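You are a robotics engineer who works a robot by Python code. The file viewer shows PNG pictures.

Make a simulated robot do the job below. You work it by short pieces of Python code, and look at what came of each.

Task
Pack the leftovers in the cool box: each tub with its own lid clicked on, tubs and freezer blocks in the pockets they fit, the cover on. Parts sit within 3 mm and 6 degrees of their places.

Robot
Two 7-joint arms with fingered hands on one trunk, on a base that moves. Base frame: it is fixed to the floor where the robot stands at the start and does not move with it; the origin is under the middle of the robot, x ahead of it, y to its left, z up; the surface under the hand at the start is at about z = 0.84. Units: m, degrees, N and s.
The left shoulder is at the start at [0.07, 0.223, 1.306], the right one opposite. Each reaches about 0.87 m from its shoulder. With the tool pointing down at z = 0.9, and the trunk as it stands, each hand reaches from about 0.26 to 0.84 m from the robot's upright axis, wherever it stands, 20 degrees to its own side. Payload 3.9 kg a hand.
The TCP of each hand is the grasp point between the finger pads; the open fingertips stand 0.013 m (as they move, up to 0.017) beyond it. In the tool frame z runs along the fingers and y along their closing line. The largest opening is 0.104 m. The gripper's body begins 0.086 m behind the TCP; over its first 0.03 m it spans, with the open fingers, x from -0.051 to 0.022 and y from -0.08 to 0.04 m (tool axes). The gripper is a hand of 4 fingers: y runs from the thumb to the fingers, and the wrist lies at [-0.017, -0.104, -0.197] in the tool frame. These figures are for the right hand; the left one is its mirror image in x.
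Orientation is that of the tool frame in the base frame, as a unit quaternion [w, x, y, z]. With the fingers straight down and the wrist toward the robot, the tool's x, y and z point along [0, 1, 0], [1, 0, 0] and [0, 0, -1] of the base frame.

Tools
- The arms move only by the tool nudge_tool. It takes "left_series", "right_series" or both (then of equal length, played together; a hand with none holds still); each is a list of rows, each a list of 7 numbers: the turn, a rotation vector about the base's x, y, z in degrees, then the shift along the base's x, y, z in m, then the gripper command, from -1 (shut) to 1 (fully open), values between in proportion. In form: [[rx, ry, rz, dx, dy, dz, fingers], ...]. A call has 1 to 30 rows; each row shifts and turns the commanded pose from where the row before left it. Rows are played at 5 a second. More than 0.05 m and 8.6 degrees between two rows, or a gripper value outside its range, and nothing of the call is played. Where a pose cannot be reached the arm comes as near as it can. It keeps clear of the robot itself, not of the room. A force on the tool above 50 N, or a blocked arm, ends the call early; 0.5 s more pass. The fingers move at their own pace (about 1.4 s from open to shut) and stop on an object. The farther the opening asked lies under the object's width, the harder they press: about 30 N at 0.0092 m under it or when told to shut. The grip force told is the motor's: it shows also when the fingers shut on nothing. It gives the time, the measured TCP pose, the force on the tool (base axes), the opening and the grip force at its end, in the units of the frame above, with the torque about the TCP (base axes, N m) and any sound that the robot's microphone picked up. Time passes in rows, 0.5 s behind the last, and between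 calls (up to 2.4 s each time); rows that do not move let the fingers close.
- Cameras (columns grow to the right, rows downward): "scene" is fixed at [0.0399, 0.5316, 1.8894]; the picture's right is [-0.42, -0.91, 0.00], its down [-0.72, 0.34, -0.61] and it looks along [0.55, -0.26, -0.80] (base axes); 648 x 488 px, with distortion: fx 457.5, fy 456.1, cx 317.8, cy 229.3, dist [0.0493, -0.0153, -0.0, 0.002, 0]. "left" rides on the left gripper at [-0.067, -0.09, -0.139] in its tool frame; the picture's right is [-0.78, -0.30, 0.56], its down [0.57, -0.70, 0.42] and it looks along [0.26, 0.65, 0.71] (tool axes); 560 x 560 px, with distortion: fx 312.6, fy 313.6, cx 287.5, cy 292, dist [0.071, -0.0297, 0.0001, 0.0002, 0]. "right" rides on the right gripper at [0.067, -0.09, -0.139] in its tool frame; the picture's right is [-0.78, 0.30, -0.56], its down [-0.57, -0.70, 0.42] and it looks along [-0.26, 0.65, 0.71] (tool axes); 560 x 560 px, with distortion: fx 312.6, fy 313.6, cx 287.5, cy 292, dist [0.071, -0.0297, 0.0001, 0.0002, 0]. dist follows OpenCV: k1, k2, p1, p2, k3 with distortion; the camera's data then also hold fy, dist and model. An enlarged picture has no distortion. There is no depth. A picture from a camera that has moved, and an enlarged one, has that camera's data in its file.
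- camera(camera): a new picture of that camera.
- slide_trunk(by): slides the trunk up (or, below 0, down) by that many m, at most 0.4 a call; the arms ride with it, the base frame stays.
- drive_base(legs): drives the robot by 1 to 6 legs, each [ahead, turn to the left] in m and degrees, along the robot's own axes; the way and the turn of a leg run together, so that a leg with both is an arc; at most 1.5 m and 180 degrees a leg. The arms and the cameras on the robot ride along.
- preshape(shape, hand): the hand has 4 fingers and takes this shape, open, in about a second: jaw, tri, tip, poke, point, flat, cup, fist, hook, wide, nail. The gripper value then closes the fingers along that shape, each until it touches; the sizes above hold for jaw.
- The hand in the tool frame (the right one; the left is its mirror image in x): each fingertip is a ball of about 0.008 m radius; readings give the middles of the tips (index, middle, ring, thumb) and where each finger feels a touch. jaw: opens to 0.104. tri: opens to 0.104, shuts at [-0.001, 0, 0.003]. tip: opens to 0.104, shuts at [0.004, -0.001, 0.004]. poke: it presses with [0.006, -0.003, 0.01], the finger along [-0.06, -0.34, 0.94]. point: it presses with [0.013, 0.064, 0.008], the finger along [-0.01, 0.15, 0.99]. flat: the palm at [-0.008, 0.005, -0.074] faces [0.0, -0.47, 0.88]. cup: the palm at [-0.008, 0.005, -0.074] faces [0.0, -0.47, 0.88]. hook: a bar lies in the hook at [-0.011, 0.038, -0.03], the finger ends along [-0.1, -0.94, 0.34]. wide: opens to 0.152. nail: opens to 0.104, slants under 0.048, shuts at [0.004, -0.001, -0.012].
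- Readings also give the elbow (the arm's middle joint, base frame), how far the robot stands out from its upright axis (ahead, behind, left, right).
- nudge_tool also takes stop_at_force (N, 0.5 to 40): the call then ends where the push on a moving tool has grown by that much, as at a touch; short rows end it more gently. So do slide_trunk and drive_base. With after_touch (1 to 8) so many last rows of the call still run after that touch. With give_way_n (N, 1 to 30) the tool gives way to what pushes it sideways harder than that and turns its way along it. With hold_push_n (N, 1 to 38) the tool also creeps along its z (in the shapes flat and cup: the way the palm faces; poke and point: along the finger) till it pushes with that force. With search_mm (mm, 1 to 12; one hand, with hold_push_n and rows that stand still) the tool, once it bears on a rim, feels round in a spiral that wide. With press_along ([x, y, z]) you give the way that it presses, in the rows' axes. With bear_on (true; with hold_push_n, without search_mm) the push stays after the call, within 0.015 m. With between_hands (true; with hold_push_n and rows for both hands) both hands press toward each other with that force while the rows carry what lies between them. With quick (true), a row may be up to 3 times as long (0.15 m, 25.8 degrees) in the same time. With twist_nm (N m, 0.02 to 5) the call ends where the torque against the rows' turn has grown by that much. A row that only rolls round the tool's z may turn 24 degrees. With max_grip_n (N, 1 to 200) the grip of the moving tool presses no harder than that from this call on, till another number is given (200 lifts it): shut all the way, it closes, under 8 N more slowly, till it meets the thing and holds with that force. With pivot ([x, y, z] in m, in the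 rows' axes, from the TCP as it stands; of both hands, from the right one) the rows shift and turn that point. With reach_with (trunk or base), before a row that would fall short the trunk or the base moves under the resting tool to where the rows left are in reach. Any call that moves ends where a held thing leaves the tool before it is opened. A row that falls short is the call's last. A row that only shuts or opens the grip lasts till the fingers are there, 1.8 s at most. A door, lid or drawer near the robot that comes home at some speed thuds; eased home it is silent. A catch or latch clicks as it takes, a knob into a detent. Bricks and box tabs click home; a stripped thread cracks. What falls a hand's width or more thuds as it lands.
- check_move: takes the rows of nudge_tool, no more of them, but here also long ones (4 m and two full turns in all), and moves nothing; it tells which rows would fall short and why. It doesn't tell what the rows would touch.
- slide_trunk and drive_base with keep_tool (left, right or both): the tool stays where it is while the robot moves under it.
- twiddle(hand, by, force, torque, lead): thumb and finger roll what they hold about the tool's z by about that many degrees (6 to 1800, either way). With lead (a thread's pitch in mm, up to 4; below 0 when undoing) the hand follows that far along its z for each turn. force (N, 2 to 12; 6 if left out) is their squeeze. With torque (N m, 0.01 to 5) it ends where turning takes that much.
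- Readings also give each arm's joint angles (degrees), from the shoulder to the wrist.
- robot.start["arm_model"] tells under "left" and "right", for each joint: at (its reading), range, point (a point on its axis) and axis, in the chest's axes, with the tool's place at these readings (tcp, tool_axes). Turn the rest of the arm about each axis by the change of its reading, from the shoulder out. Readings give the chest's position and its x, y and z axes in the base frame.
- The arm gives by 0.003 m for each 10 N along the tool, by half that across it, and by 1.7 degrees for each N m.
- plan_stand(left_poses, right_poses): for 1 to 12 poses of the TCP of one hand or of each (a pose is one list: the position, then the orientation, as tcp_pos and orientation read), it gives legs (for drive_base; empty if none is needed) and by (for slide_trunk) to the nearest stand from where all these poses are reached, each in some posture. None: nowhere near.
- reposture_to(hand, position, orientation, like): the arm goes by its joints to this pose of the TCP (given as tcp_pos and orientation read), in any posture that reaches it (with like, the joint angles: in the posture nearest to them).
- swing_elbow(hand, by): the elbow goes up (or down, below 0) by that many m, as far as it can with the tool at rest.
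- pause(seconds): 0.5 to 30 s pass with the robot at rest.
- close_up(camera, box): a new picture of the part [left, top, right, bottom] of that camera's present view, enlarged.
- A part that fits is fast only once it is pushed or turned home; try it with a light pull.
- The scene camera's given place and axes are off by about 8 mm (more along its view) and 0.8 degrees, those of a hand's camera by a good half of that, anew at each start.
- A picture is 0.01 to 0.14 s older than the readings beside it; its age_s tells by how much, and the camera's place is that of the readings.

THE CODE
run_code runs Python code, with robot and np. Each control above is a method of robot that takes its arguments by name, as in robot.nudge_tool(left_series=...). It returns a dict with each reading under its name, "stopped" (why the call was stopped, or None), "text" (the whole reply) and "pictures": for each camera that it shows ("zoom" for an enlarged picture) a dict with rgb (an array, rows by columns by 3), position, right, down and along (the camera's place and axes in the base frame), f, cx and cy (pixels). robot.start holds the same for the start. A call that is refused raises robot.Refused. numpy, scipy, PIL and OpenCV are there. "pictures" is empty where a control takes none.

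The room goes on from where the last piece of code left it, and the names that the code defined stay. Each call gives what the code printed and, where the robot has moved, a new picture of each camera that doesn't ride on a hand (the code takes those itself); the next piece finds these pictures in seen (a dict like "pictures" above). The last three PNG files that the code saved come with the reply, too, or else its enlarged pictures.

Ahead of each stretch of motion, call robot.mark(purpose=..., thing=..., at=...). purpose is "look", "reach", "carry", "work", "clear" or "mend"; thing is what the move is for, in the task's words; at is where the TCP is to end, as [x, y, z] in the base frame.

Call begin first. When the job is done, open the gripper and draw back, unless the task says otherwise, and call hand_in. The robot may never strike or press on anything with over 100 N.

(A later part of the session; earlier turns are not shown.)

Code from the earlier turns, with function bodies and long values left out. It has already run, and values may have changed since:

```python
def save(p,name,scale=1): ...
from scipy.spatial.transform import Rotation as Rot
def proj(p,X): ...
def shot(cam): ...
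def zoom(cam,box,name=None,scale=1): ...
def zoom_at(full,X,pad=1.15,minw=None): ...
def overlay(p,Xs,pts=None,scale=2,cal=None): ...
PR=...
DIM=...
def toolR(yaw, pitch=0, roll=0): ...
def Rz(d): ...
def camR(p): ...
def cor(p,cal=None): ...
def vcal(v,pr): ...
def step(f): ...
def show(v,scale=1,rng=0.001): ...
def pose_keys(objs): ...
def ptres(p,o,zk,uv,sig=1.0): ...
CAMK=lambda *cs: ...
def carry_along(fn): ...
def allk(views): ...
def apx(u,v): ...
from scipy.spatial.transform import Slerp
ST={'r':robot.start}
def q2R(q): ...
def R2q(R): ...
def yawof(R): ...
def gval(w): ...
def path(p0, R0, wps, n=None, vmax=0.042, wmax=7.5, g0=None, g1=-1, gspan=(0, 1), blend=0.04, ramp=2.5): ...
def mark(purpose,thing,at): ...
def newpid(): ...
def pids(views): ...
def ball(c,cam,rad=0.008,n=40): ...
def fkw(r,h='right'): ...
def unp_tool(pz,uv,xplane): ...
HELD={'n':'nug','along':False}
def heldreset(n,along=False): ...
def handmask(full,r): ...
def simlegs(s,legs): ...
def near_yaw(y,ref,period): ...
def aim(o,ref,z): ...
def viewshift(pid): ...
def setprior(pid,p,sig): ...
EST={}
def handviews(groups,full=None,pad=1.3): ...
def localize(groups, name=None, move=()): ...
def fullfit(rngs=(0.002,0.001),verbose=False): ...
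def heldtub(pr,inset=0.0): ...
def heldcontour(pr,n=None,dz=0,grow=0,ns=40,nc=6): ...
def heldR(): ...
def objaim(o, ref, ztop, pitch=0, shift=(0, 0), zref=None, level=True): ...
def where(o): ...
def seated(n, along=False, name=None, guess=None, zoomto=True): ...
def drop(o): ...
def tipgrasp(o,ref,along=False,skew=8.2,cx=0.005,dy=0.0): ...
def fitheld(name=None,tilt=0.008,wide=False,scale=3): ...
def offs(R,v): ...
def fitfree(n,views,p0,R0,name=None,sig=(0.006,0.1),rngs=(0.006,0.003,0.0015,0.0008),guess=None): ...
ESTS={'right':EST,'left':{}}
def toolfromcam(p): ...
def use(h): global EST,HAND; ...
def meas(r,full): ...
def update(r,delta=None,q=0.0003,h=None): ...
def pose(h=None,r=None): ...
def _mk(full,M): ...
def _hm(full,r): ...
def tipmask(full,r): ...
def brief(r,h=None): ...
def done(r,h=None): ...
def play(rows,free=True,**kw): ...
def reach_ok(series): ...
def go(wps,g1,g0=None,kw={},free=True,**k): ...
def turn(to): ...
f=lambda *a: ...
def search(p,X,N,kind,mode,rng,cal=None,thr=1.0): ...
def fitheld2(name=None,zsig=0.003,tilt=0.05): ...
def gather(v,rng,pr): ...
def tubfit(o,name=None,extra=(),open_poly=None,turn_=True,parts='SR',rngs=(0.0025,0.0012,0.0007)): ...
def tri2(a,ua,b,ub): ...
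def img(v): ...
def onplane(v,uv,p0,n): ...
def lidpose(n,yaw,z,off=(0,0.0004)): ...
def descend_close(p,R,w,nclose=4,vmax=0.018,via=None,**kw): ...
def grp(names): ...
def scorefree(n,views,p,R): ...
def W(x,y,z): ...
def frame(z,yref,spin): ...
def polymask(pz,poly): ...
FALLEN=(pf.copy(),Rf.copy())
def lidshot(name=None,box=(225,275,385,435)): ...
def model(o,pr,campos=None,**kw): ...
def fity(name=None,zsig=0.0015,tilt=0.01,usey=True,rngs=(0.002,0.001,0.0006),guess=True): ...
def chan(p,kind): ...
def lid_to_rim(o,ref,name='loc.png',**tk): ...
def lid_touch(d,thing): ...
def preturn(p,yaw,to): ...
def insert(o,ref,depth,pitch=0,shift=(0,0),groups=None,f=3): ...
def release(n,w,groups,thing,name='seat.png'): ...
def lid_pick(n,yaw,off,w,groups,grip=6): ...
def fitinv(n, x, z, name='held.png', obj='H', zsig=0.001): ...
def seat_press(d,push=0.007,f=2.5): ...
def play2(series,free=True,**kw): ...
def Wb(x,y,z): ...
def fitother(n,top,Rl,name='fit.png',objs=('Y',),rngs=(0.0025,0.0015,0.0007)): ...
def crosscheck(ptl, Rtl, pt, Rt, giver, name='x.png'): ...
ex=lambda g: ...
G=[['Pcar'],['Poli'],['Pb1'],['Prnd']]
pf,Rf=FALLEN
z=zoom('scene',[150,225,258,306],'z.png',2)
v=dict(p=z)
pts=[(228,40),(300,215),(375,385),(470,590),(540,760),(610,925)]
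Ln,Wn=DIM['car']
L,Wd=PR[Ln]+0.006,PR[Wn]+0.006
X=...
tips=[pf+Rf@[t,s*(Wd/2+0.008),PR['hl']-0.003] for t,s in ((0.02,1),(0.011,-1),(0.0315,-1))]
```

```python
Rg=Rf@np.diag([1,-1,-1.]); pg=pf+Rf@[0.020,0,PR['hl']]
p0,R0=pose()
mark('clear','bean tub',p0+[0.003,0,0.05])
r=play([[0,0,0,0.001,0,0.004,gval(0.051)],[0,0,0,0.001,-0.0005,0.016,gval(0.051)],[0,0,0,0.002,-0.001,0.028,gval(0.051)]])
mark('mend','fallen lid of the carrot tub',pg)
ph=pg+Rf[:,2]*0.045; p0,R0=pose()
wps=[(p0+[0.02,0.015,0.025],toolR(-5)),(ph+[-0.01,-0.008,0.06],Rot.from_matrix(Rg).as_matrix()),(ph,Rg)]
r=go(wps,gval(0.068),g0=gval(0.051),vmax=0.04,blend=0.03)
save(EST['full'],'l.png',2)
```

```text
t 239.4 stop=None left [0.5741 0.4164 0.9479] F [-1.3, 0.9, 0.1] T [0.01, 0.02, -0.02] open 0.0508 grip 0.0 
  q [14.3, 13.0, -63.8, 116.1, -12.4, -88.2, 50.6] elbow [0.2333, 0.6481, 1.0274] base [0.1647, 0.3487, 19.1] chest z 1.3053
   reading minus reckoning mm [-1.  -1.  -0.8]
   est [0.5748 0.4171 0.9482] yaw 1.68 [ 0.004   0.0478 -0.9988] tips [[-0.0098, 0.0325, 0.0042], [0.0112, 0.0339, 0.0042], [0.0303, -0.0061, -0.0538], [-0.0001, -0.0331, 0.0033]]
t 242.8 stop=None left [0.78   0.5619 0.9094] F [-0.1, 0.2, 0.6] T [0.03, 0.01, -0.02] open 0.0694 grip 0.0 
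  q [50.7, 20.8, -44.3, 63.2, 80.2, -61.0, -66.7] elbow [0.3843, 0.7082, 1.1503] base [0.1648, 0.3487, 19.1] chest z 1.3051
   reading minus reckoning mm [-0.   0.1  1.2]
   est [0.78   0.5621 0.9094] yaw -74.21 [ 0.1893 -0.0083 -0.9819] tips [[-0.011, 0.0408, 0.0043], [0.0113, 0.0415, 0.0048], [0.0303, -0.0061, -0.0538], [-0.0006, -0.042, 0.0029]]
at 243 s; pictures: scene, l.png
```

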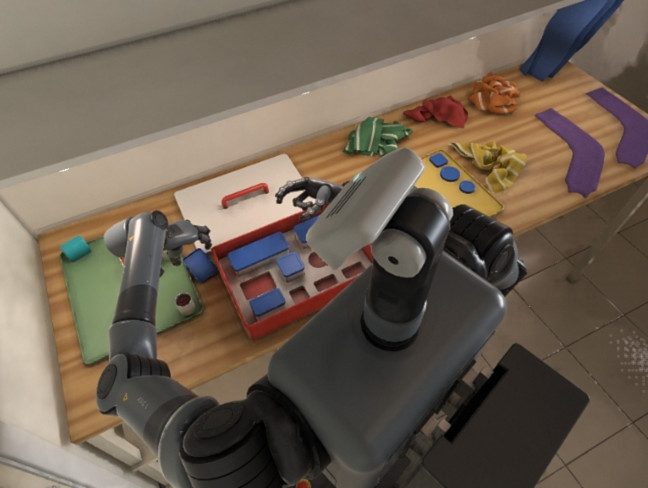

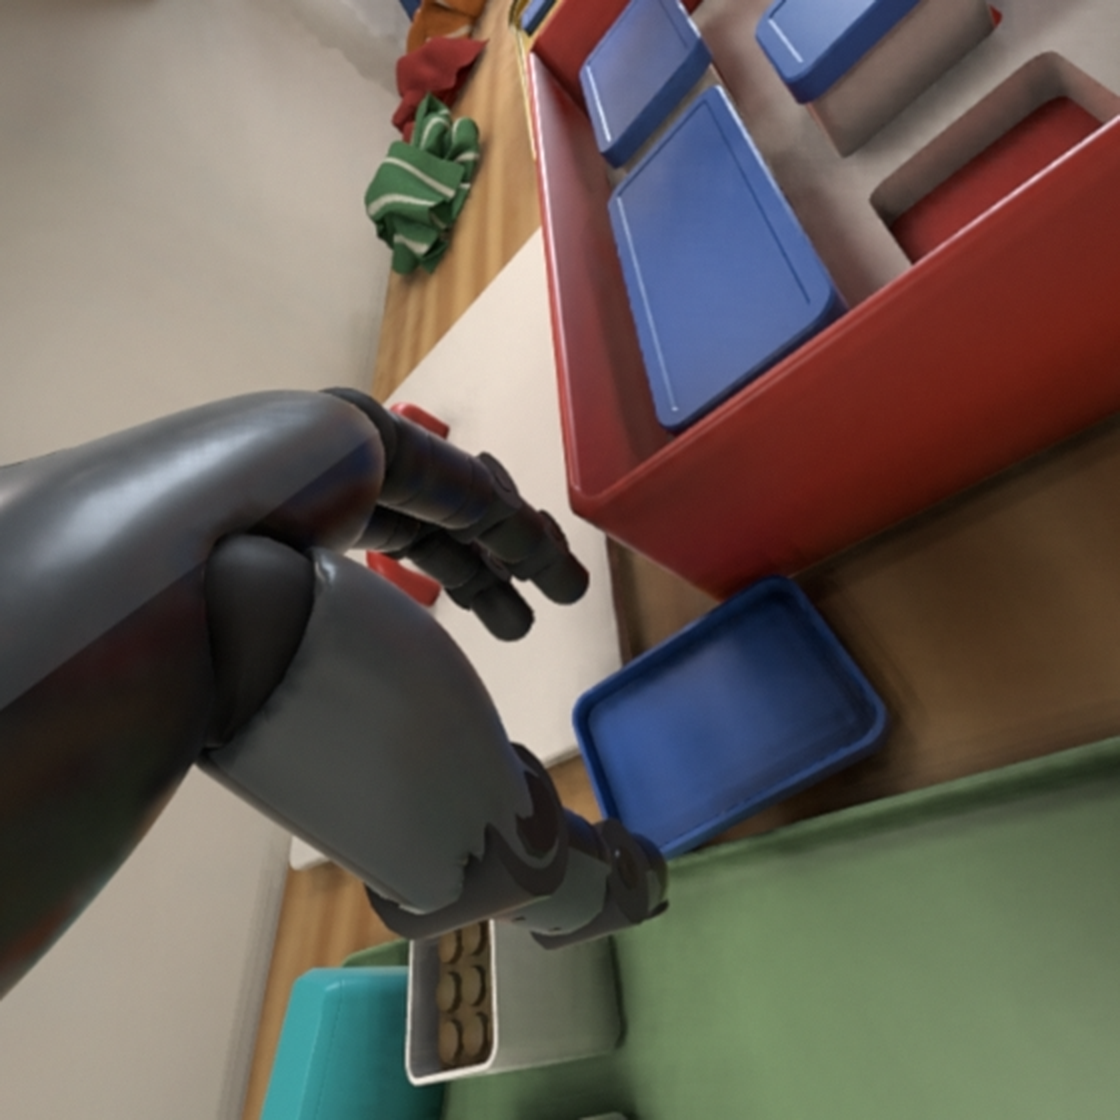

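```python
vs=localize([['Pcar'],['Soli','Roli','Uoli'],['Bin']],'loc.png')
full=EST['full']
X=np.array([pf+Rf@[sx*(L/2+0.006),sy*(Wd/2+0.006),0.005] for sx in(1,-1) for sy in(1,-1)])
vl=dict(p=zoom_at(full,X,1.15),objs=['H'],w=2,mask=_hm(full,ST['r']),pid=vs[0]['pid'])
zs=zoom_at(shot('scene'),X,1.3); vsn=dict(p=zs,objs=['H'],w=0.5)
pf2,Rf2=fitfree('car',[vl],pf,Rf,'fit.png',sig=(0.002,0.03),rngs=(0.003,0.0015,0.0007))
print(pf2,Rf2.round(3),(pf2-pf)*1000)
```

```text
v55_ Pcar:66/0.08 Soli:33/0.12 Roli:50/0.04 Uoli:16/0.35 Bin:16/0.60
localized [0.7783 0.5627 0.9096] shift mm [-1.75  0.53  0.23] rot [ 0.   -0.01  0.02] sd [0.22 0.27 0.11]
v55_ H:153/0.03
sd [np.float64(0.07), np.float64(0.19), np.float64(0.39), np.float64(0.25), np.float64(0.55), np.float64(0.5)]
[0.7709 0.5558 0.8516] [[ 0.95  -0.251 -0.188]
 [ 0.261  0.965  0.029]
 [ 0.174 -0.076  0.982]] [-0.4114 -0.3627  0.4853]
at 243 s; pictures: loc.png, fit.png
```

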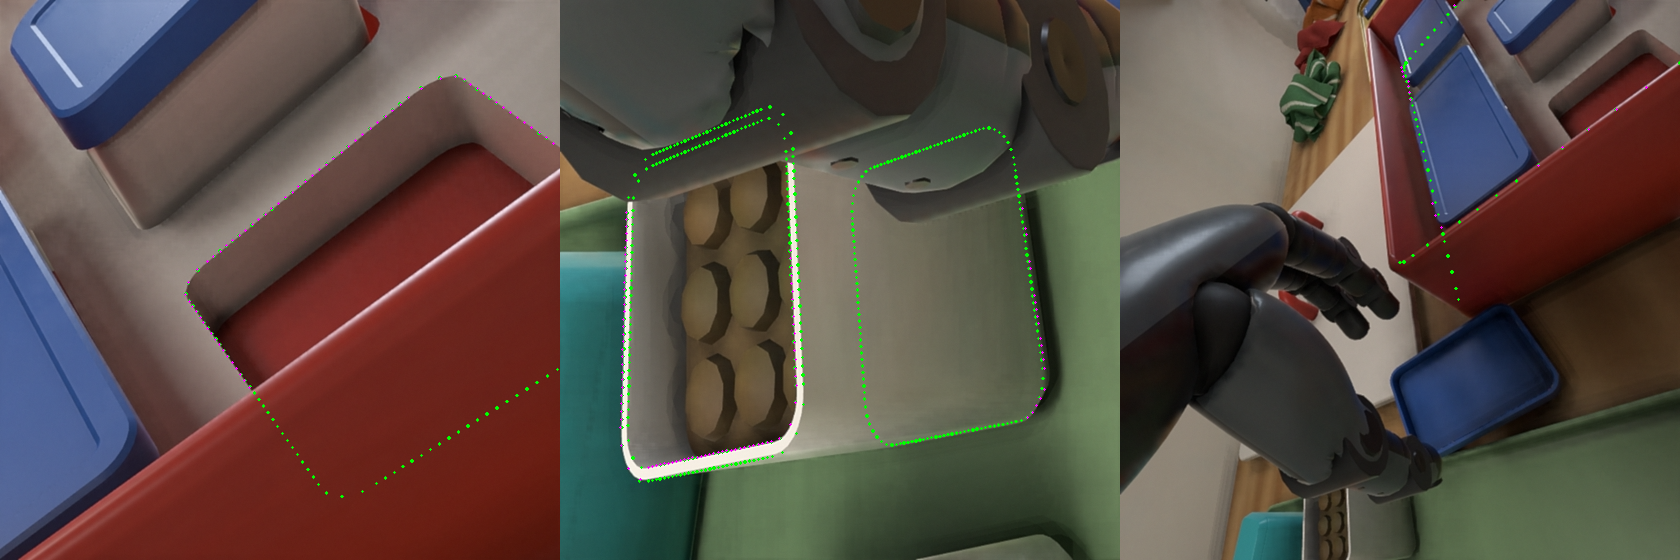

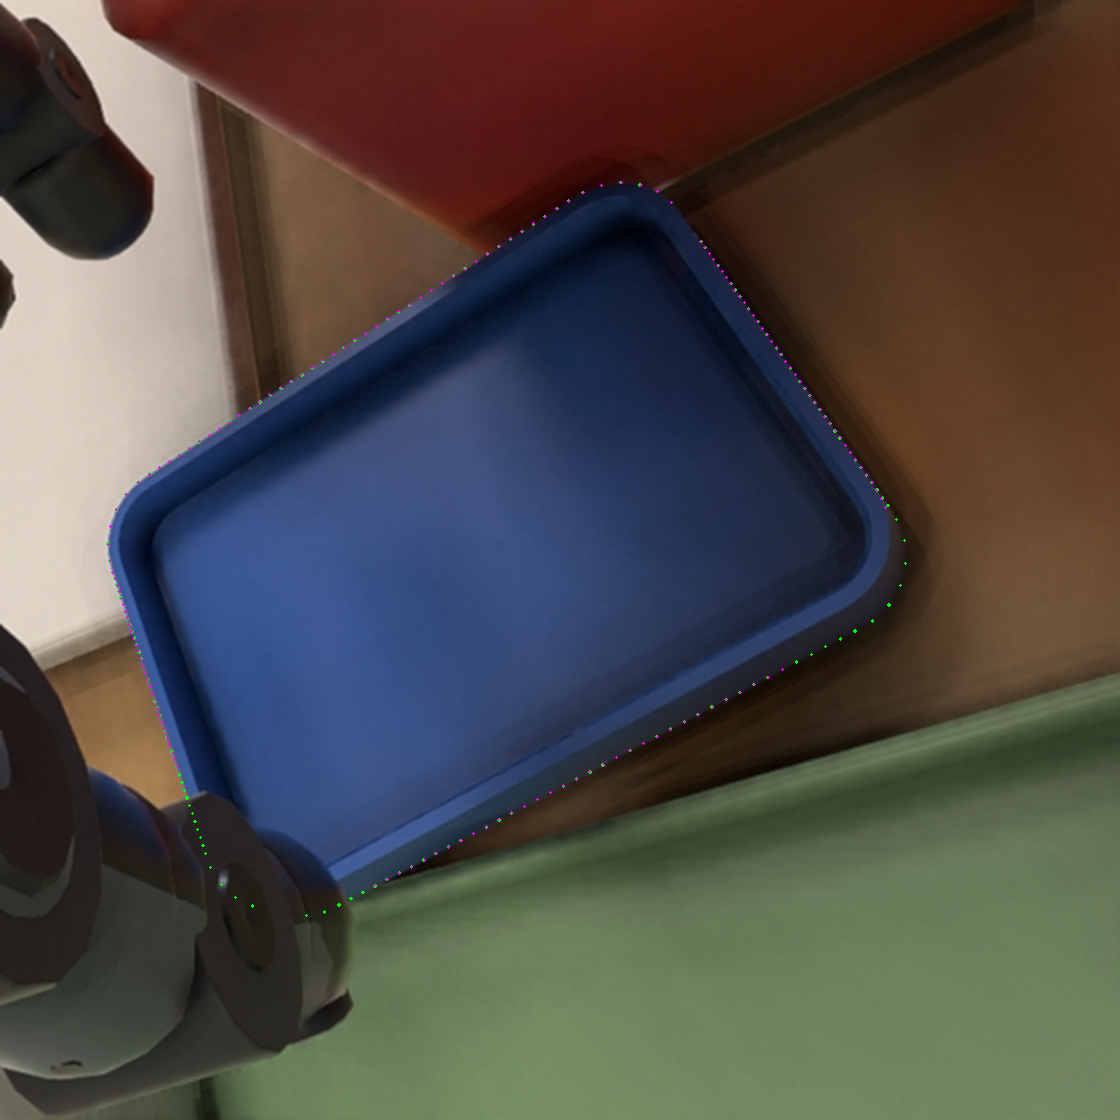

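```python
pf=(pf+pf2)/2; Rf=Slerp([0,1],Rot.from_matrix([Rf,Rf2]))(0.5).as_matrix(); FALLEN=(pf,Rf)
Rg=Rf@np.diag([1,-1,-1.]); pg=pf+Rf@[0.020,0.0003,PR['hl']-0.0005]
r=go([(pg+Rf[:,2]*0.012,Rg),(pg,Rg)],gval(0.068),vmax=0.008,blend=0.006,kw=dict(stop_at_force=2.5))
vs=localize([['Pcar'],['Soli','Roli','Uoli']])
full=EST['full']
vl=dict(p=zoom_at(full,X,1.15),objs=['H'],w=2,mask=_hm(full,ST['r']),pid=vs[0]['pid'])
pf2,Rf2=fitfree('car',[vl],pf,Rf,'fit.png',sig=(0.001,0.02),rngs=(0.003,0.0015,0.0007))
p,R=pose()
print('skirt centre in tool',(R.T@(pf2+Rf2[:,2]*PR['hl']-p)*1000).round(1),np.degrees(Rot.from_matrix(R.T@Rf2@np.diag([1,-1,-1.])).as_rotvec()).round(1),(pf2-pf)*1000)
```

```text
t 245.4 stop=None left [0.7901 0.5619 0.864 ] F [-0.5, -0.8, 1.7] T [-0.09, -0.02, -0.03] open 0.0694 grip 0.0 
  q [54.1, 13.1, -43.3, 45.0, 83.7, -58.8, -78.8] elbow [0.4044, 0.672, 1.1609] base [0.1647, 0.3487, 19.1] chest z 1.3051
   left_touch : [None, [0.0077, 0.0408, 0.0133], None, None]
   reading minus reckoning mm [2.4 0.6 0.2]
   est [0.7892 0.562  0.864 ] yaw -74.58 [ 0.1857 -0.0185 -0.9824] tips [[-0.011, 0.0408, 0.0043], [0.0113, 0.0415, 0.0048], [0.0303, -0.0061, -0.0538], [-0.0006, -0.042, 0.0029]]
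v56_ Soli:64/0.08 Roli:63/0.06 Uoli:24/0.31
localized [0.7901 0.5631 0.8638] shift mm [ 0.91  1.14 -0.16] rot [ 0.    0.01 -0.  ] sd [0.23 0.32 0.4 ]
v56_ H:121/0.03
sd [np.float64(0.08), np.float64(0.34), np.float64(0.51), np.float64(0.24), np.float64(0.63), np.float64(0.38)]
skirt centre in tool [-21.4   1.3  -0.2] [-0.4 -0.1  0.3] [ 0.8854 -0.0809 -0.4875]
at 245 s; pictures: scene, fit.png
```

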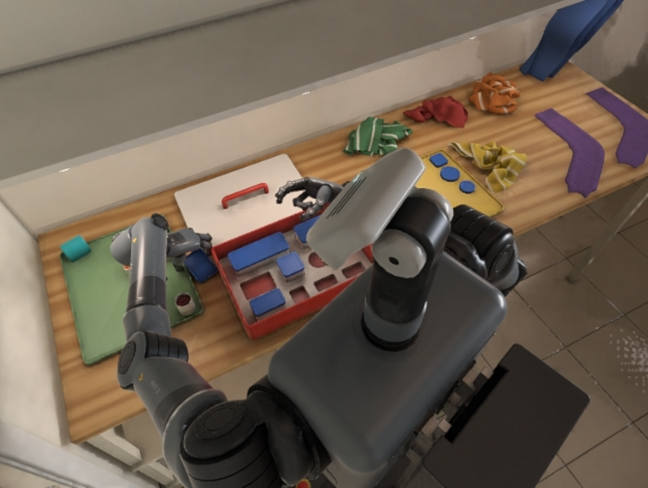

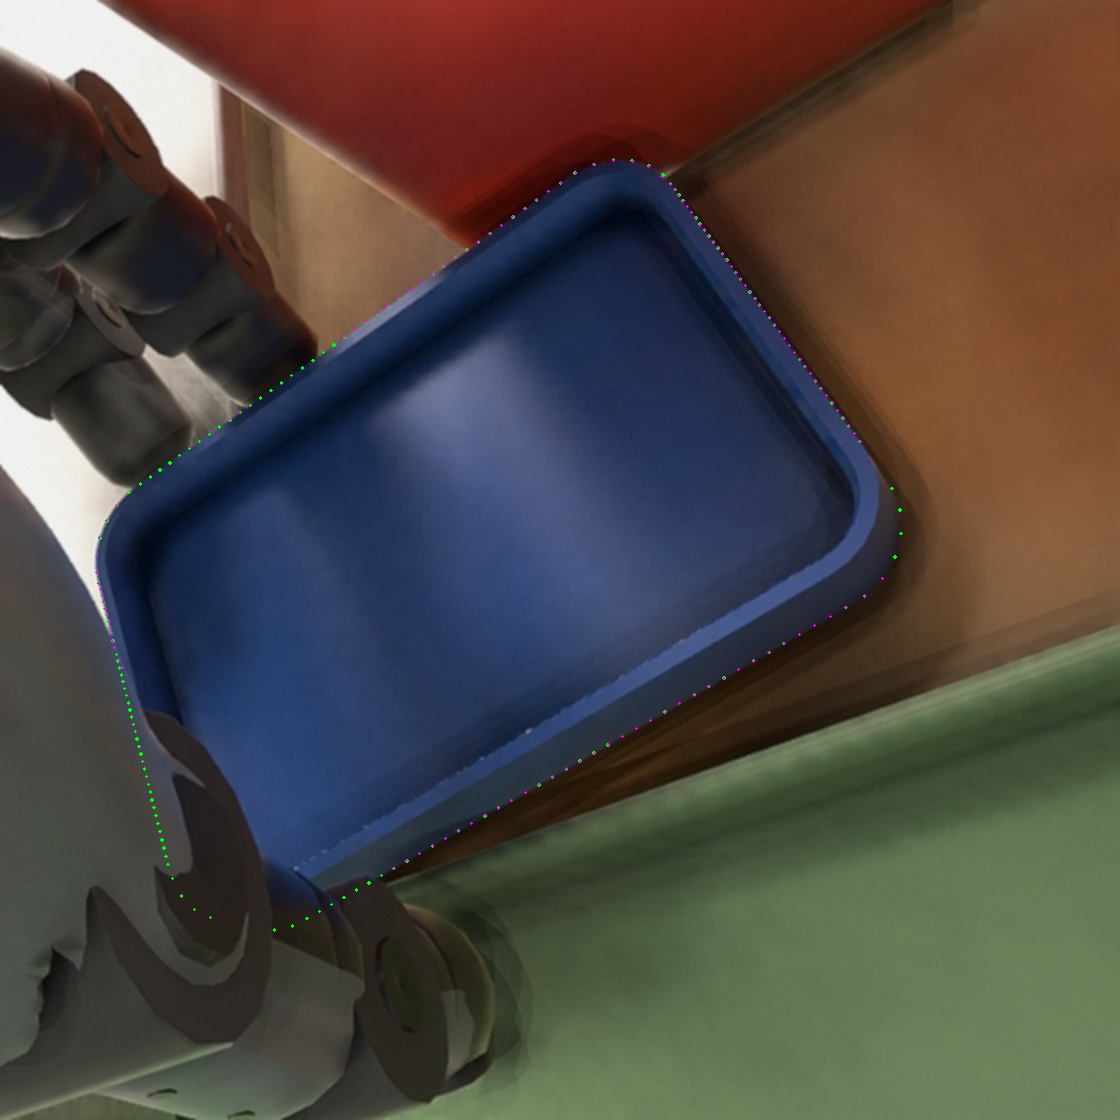

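```python
p,R=pose(); dd=R@[-0.0012,0.0008,0]+[0,0,0.0004]
r=play([[0,0,0,*dd,-1],[0,0,0,0,0,0,-1]],max_grip_n=12)
pt,Rt=fitinv('car',-0.020,0.0)
```

```text
t 246.3 stop=None left [0.7882 0.5593 0.8641] F [1.0, -1.2, 4.1] T [-0.09, -0.03, -0.01] open 0.0586 grip 1.3 
  q [53.8, 13.1, -43.3, 45.6, 83.6, -58.6, -78.7] elbow [0.4043, 0.6712, 1.1524] base [0.1648, 0.3487, 19.1] chest z 1.3051
   left_touch : [[-0.0097, 0.0296, 0.0033], [0.0077, 0.034, 0.0125], None, [0.0001, -0.0323, 0.0049]]
   reading minus reckoning mm [ 0.2 -2.1  0.7]
   est [0.7893 0.5614 0.8643] yaw -74.64 [ 0.1901 -0.0255 -0.9814] tips [[-0.0106, 0.0348, 0.0044], [0.0111, 0.0364, 0.0039], [0.0303, -0.0061, -0.0538], [-0.0002, -0.0383, 0.0037]]
left H:114/0.02
sd [np.float64(0.08), np.float64(0.31), np.float64(0.5), np.float64(0.25), np.float64(0.68), np.float64(0.38)]
skirt edge centre in tool mm [-20.72  -1.55   0.54] turn/tilt deg [-0.8  0.2  0.5]
at 246 s; pictures: scene, held.png
```

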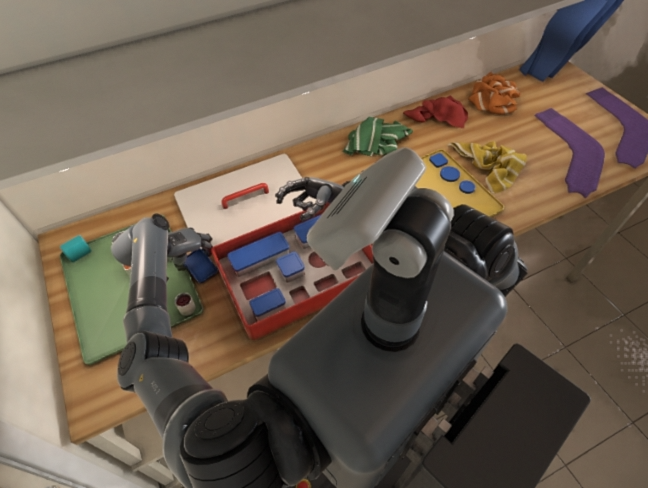

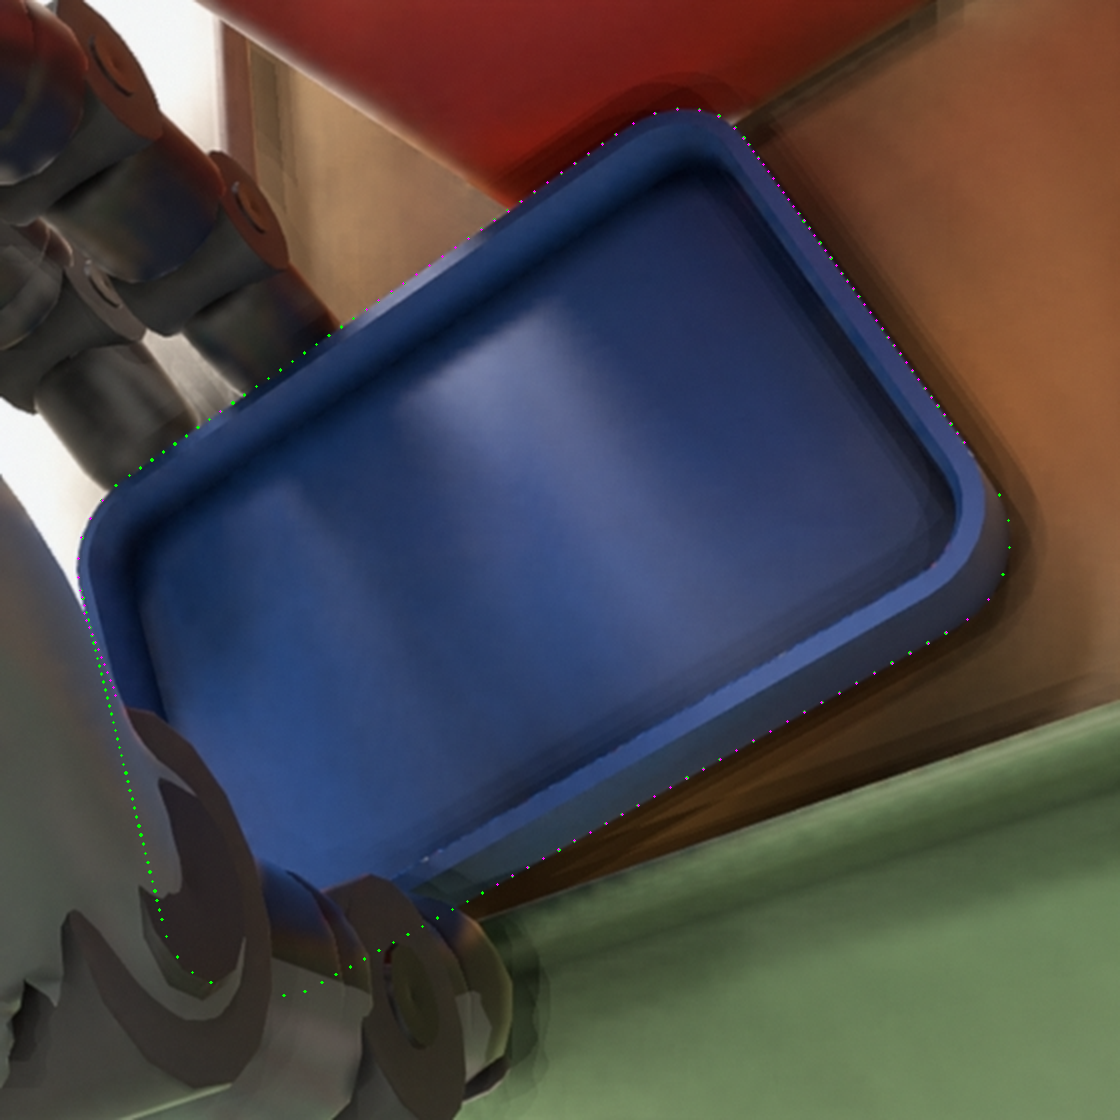

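```python
n_=Rf[:,2]
rows=[[0,0,0,0,0,0.0005,-1],[0,0,0,0,0,0,-1],[0,0,0,0,0,0,-1],[0,0,0,0,0.0005,0.002,-1],[0,0,0,0,0.001,0.005,-1],[0,0,0,0,0.001,0.008,-1],[0,0,0,0,0.0005,0.005,-1]]
r=play(rows,free=False)
pt,Rt=fitinv('car',-0.0207,0.0005)
```

```text
t 248.0 stop=None left [0.7895 0.5636 0.8836] F [0.4, 0.2, 0.8] T [-0.01, 0.01, -0.02] open 0.0529 grip 11.9 
  q [53.1, 15.8, -43.2, 51.5, 82.4, -60.2, -74.6] elbow [0.3975, 0.6847, 1.1539] base [0.1648, 0.3487, 19.1] chest z 1.3051
   left_touch : [[-0.0103, 0.0292, 0.004], [0.0103, 0.029, 0.0043], None, [0.0001, -0.0308, 0.0028]]
   est [0.7897 0.5642 0.8843] yaw -74.60 [ 0.185  -0.0178 -0.9826] tips [[-0.0098, 0.0339, 0.0037], [0.0114, 0.0341, 0.0035], [0.03, -0.0056, -0.0637], [-0.0005, -0.036, 0.0026]]
left H:118/0.02
sd [np.float64(0.08), np.float64(0.31), np.float64(0.48), np.float64(0.25), np.float64(0.67), np.float64(0.4)]
skirt edge centre in tool mm [-20.69  -1.11   0.4 ] turn/tilt deg [-1.2 -0.3 -0. ]
at 248 s; pictures: scene, held.png
```

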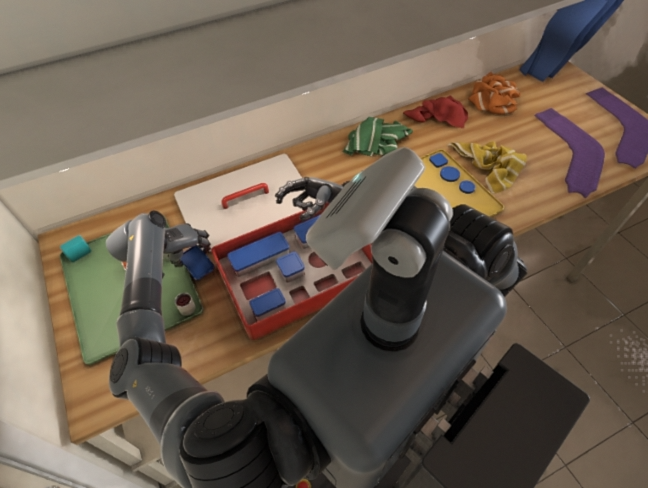

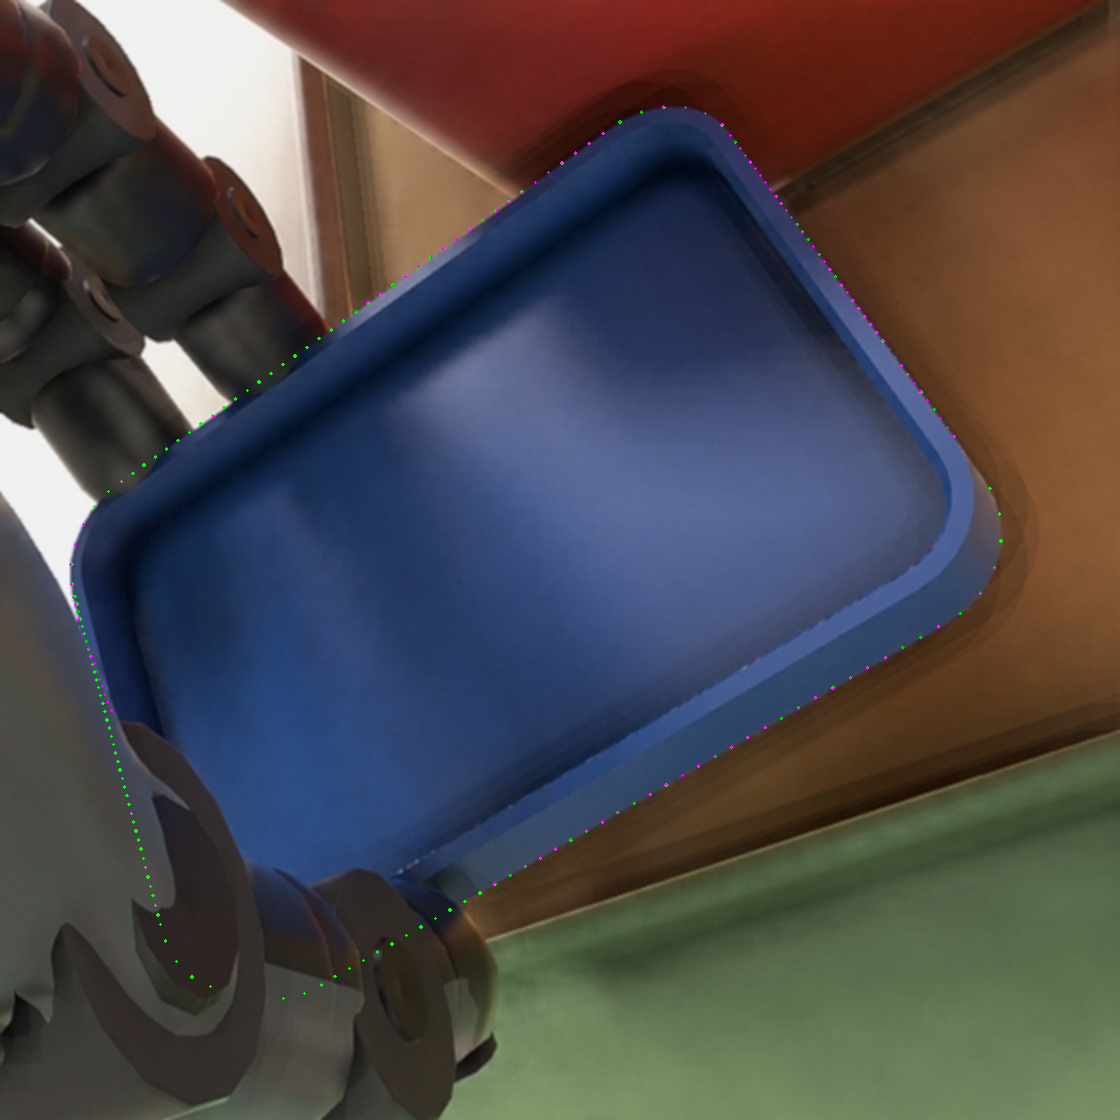

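```python
hd=ST['r']['robot x, y, heading'][2]
RL=toolR(hd,0,-90); pL=Wb(0.50,0.0,1.02)
top=pL+RL@pt; RR=RL@Rt@Rz(180); HT=np.array([-0.0195,-0.0008,-0.0007]); pR=top-RR@HT; pre=pR-RR[:,2]*0.035
p0,R0=pose('left'); q0,S0=pose('right')
Rm=Slerp([0,1],Rot.from_matrix([R0,RL]))(0.12).as_matrix()
rowsL,ptsL=path(p0,R0,[(p0+[0,0.008,0.06],R0),(p0+[-0.012,0.008,0.11],Rm),(pL,RL)],g1=-1,vmax=0.04,wmax=7.2,blend=0.03)
n=len(rowsL); m=10
rowsR,ptsR=path(q0,S0,[(pre,RR)],n=m,g0=gval(0.069),g1=gval(0.076))
rowsR=[[0,0,0,0,0,0,gval(0.069)]]*(n-m)+rowsR
print(n,pL,pre,np.degrees(Rot.from_matrix(RR@S0.T).as_rotvec()).round(1)); print(ptsL.round(3))
print(robot.check_move(left_series=rowsL,right_series=rowsR)['text'][:700])
```

```text
22 [0.6373 0.5123 1.02  ] [0.6523 0.4707 1.0604] [-0.6 -0.3  1.3]
[[0.79  0.564 0.884]
 [0.79  0.565 0.892]
 [0.79  0.568 0.915]
 [0.788 0.572 0.948]
 [0.783 0.572 0.972]
 [0.777 0.572 0.992]
 [0.768 0.568 0.996]
 [0.76  0.564 0.998]
 [0.751 0.561 0.999]
 [0.742 0.557 1.001]
 [0.733 0.553 1.002]
 [0.724 0.549 1.004]
 [0.715 0.545 1.006]
 [0.706 0.542 1.007]
 [0.697 0.538 1.009]
 [0.688 0.534 1.011]
 [0.68  0.53  1.012]
 [0.671 0.527 1.014]
 [0.662 0.523 1.016]
 [0.653 0.519 1.017]
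 [0.644 0.515 1.019]
 [0.639 0.513 1.02 ]
 [0.637 0.512 1.02 ]]
every row is in reach
left fingertips at the last pose, as now bent (base frame): [[0.67, 0.519, 1.029], [0.67, 0.519, 1.008], [0.61, 0.57, 0.989], [0.603, 0.497, 1.019]]
right fingertips at the last pose, as now bent (base frame): [[0.69, 0.488, 1.071], [0.69, 0.488, 1.049], [0.664, 0.416, 1.03], [0.611, 0.458, 1.06]]
at 248 s; pictures: scene
```

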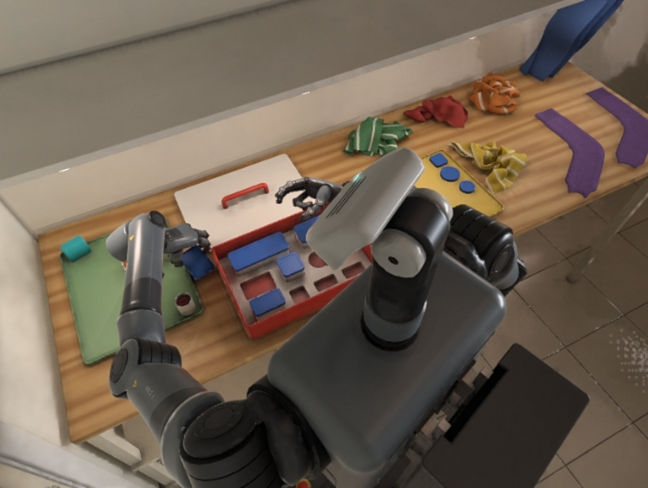

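```python
mark('mend','fallen lid of the carrot tub',pL)
r=play2({'left':rowsL,'right':rowsR})
pt,Rt=fitinv('car',-0.0207,0.0004,name='held.png')
pcL,RcL=toolfromcam(ESTS['left']['full']); top=pcL+RcL@pt; Rl=RcL@Rt@Rz(180)
use('right'); heldreset('car'); HELD['tub']=False
ptl,Rtl=fitother('car',top,Rl,objs=('Y','H')); print(ptl*1000,np.degrees(Rot.from_matrix(Rtl).as_rotvec()).round(1))
z=crosscheck(ptl,Rtl,pt,Rt,'left')
```

```text
t 252.9 stop=None left [0.6366 0.5103 1.0194] F [-0.5, -0.2, 1.0] T [-0.01, 0.02, 0.03] open 0.0528 grip 11.7 
  q [-2.5, 30.3, -26.2, 114.1, 99.1, -20.8, 18.0] elbow [0.1266, 0.7169, 1.0512] base [0.1648, 0.3487, 19.1] chest z 1.3057
   left_touch : [[-0.0099, 0.0289, 0.004], [0.011, 0.0285, 0.0043], None, [0.0003, -0.0318, 0.0028]]
   reading minus reckoning mm [-0.5 -0.7 -1. ]
   est [0.6368 0.5117 1.0192] yaw 19.14 [ 0.3314 -0.9435  0.0018] tips [[-0.0098, 0.0339, 0.0037], [0.0114, 0.0341, 0.0035], [0.03, -0.0056, -0.0637], [0.0001, -0.0374, 0.0031]]
t 252.9 stop=None right [0.6519 0.4678 1.0597] F [-0.3, -1.0, 0.4] T [0.03, -0.01, 0.0] open 0.0754 grip 0.0 
  q [-5.8, 33.5, -16.6, 120.0, 97.8, -28.6, 25.5] elbow [0.3546, 0.0171, 1.0564] base [0.1648, 0.3487, 19.1] chest z 1.3057
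   reading minus reckoning mm [ 0.1 -1.5  0.7]
   est [0.6524 0.4696 1.061 ] yaw 19.93 [-0.3455  0.9384 -0.0036] tips [[0.0105, 0.0451, 0.0043], [-0.011, 0.045, 0.0036], [-0.0299, -0.0073, -0.0537], [-0.0001, -0.0481, 0.0022]]
left H:105/0.03
sd [np.float64(0.08), np.float64(0.35), np.float64(0.58), np.float64(0.27), np.float64(0.68), np.float64(0.45)]
skirt edge centre in tool mm [-20.38  -1.55   0.74] turn/tilt deg [ 1.   2.3 -0.2]
right Y:72/0.03 H:87/0.04
sd [np.float64(0.24), np.float64(0.33), np.float64(0.79), np.float64(0.31), np.float64(0.69), np.float64(0.56)]
off the expected mm [ 1.3  1.  -2.4] deg [-0.6  0.4 -0. ]
[-21.7764  -0.7937  34.4085] [-2.4  2.8 -0.3]
at 253 s; pictures: scene, held.png, fit.png, x.png
```

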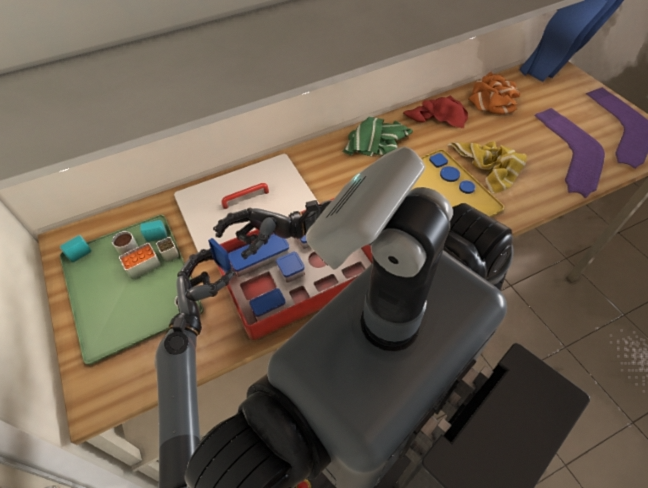

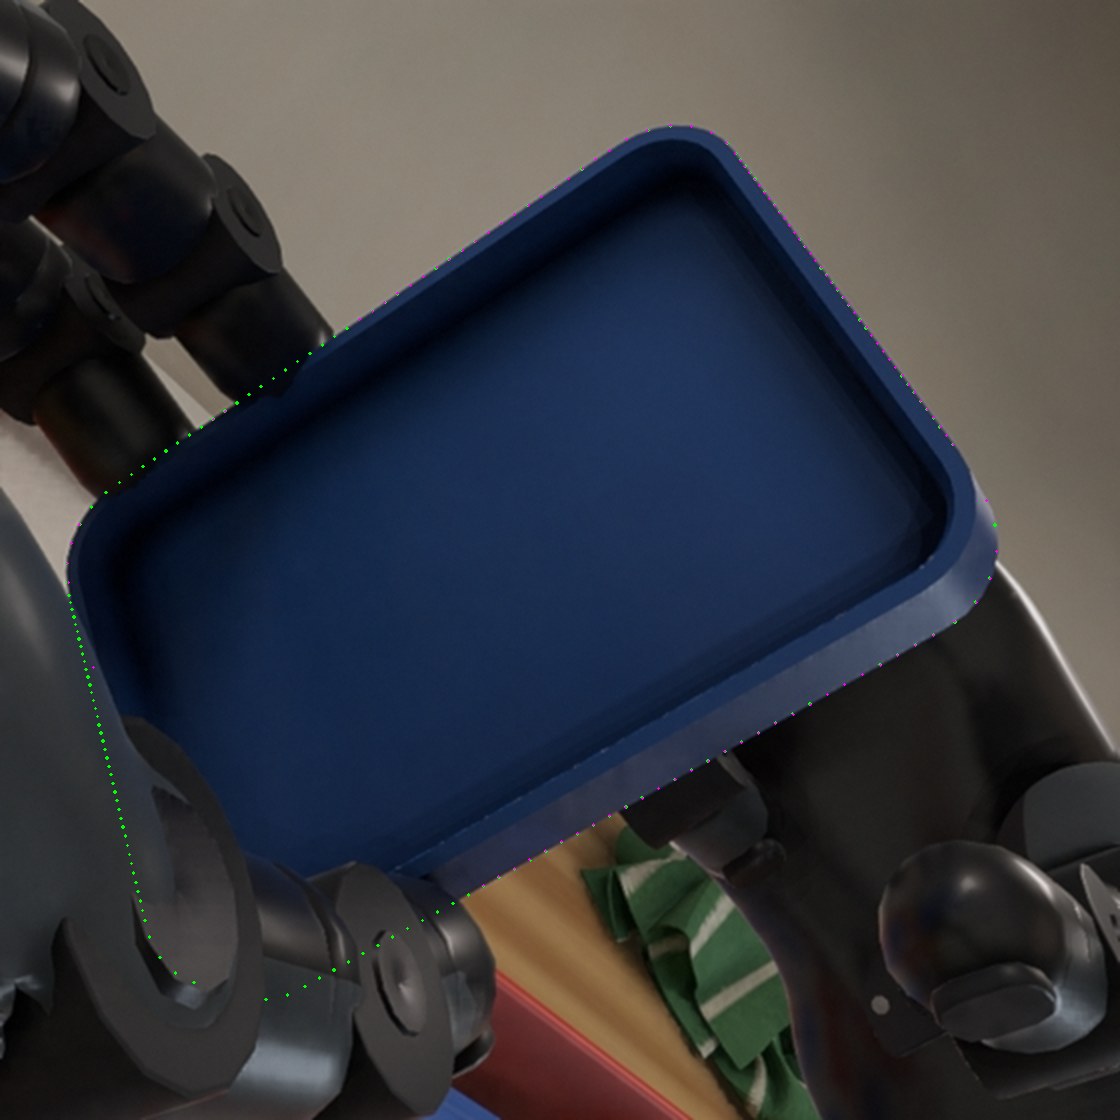

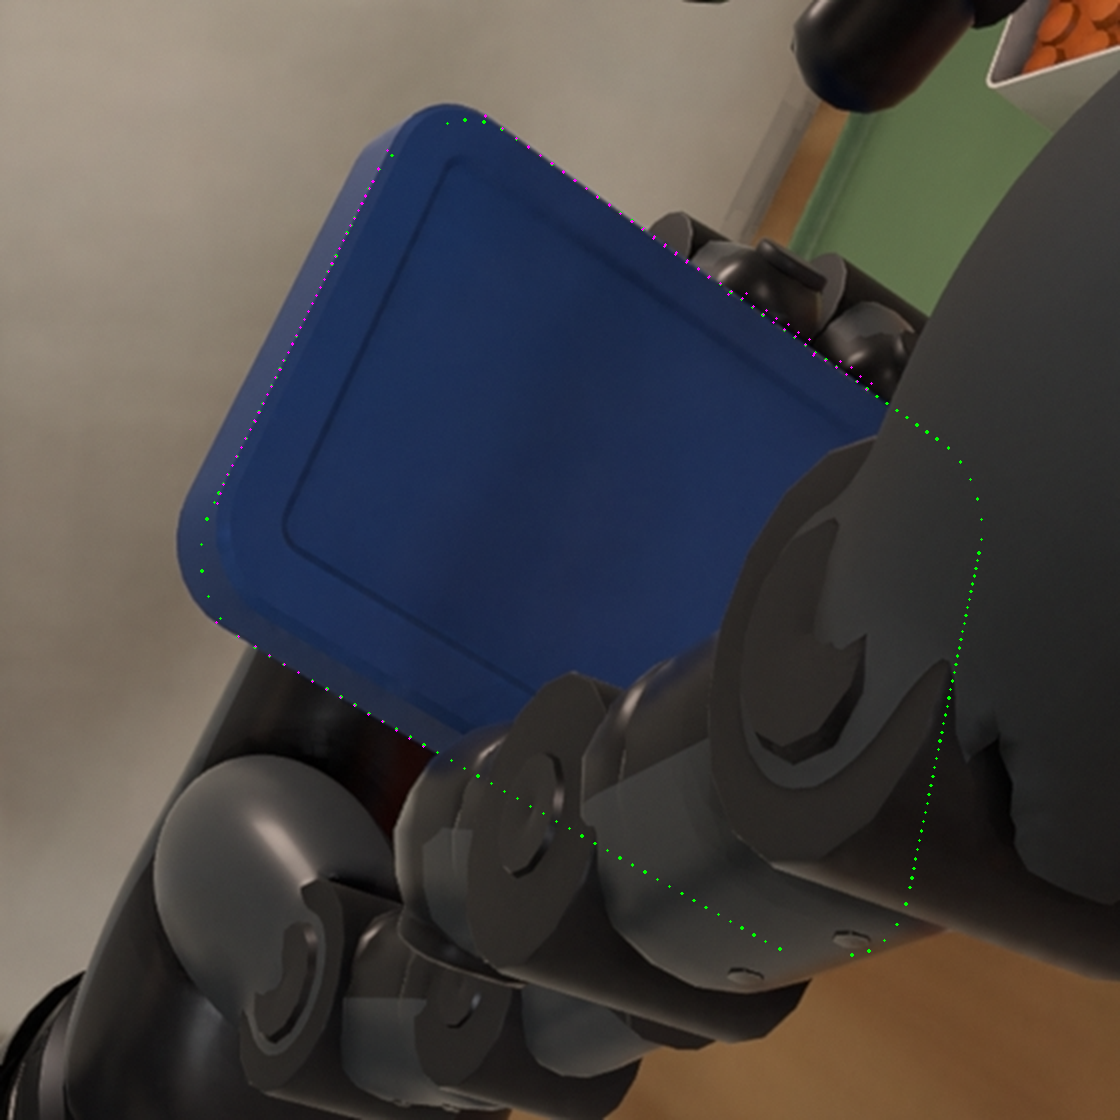

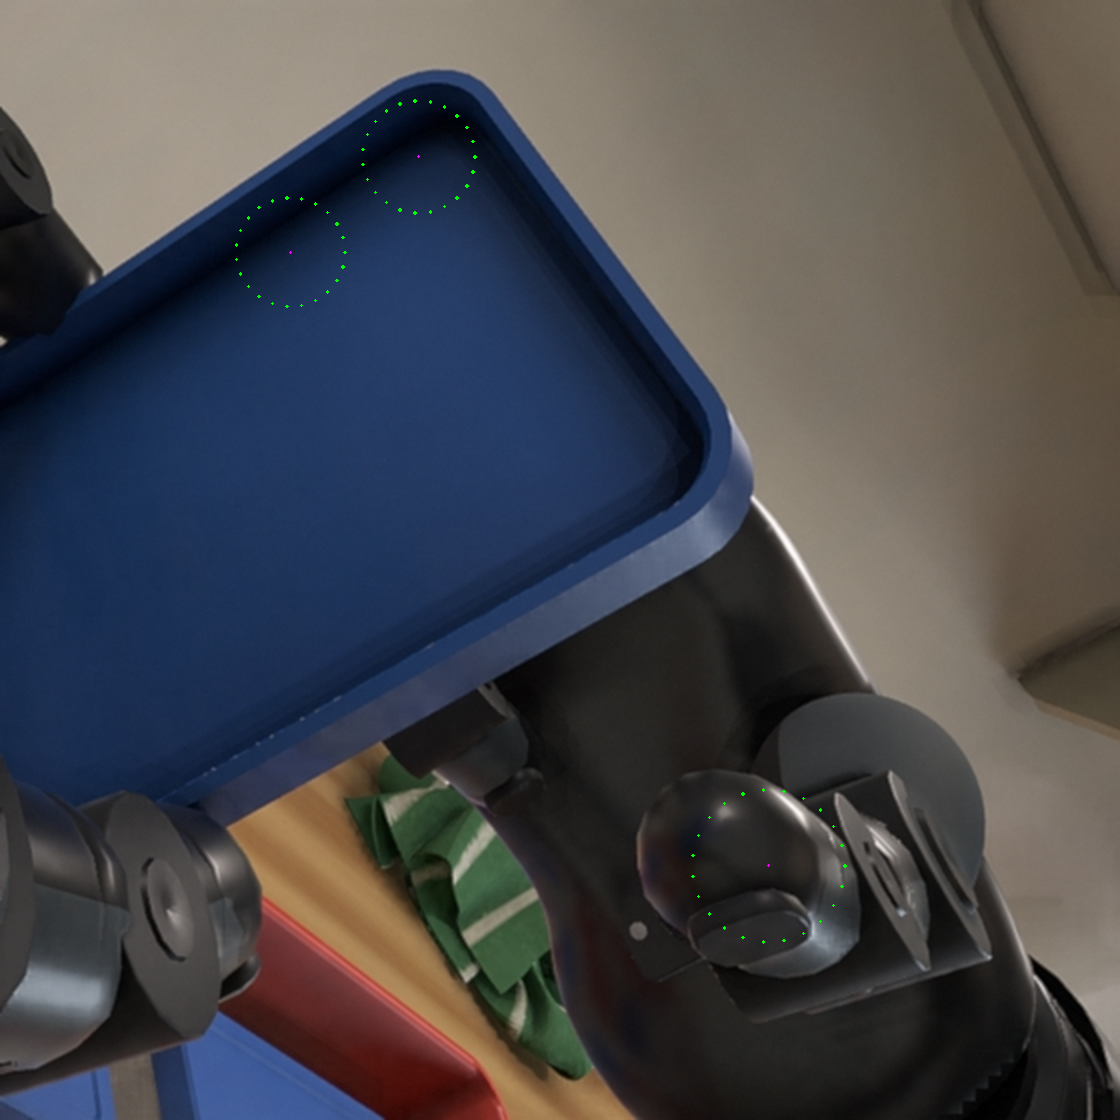

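```python
pcR,RcR=toolfromcam(EST['full'])
top2=pcR+RcR@(ptl+[0.0028,0,0]); Rl2=RcR@Rtl
ptl,Rtl=fitother('car',top2,Rl2,objs=('Y','H'),rngs=(0.001,0.0007,0.0005)); print(ptl*1000,np.degrees(Rot.from_matrix(Rtl).as_rotvec()).round(1))
z=crosscheck(ptl,Rtl,pt,Rt,'left')
```

```text
right Y:79/0.02 H:100/0.02
sd [np.float64(0.22), np.float64(0.3), np.float64(0.76), np.float64(0.28), np.float64(0.65), np.float64(0.52)]
off the expected mm [ 0.1 -0.1 -0.3] deg [0.2 0.1 0.1]
[-18.8357  -0.8643  34.0925] [-2.2  2.9 -0.3]
at 253 s; pictures: fit.png, x.png
```

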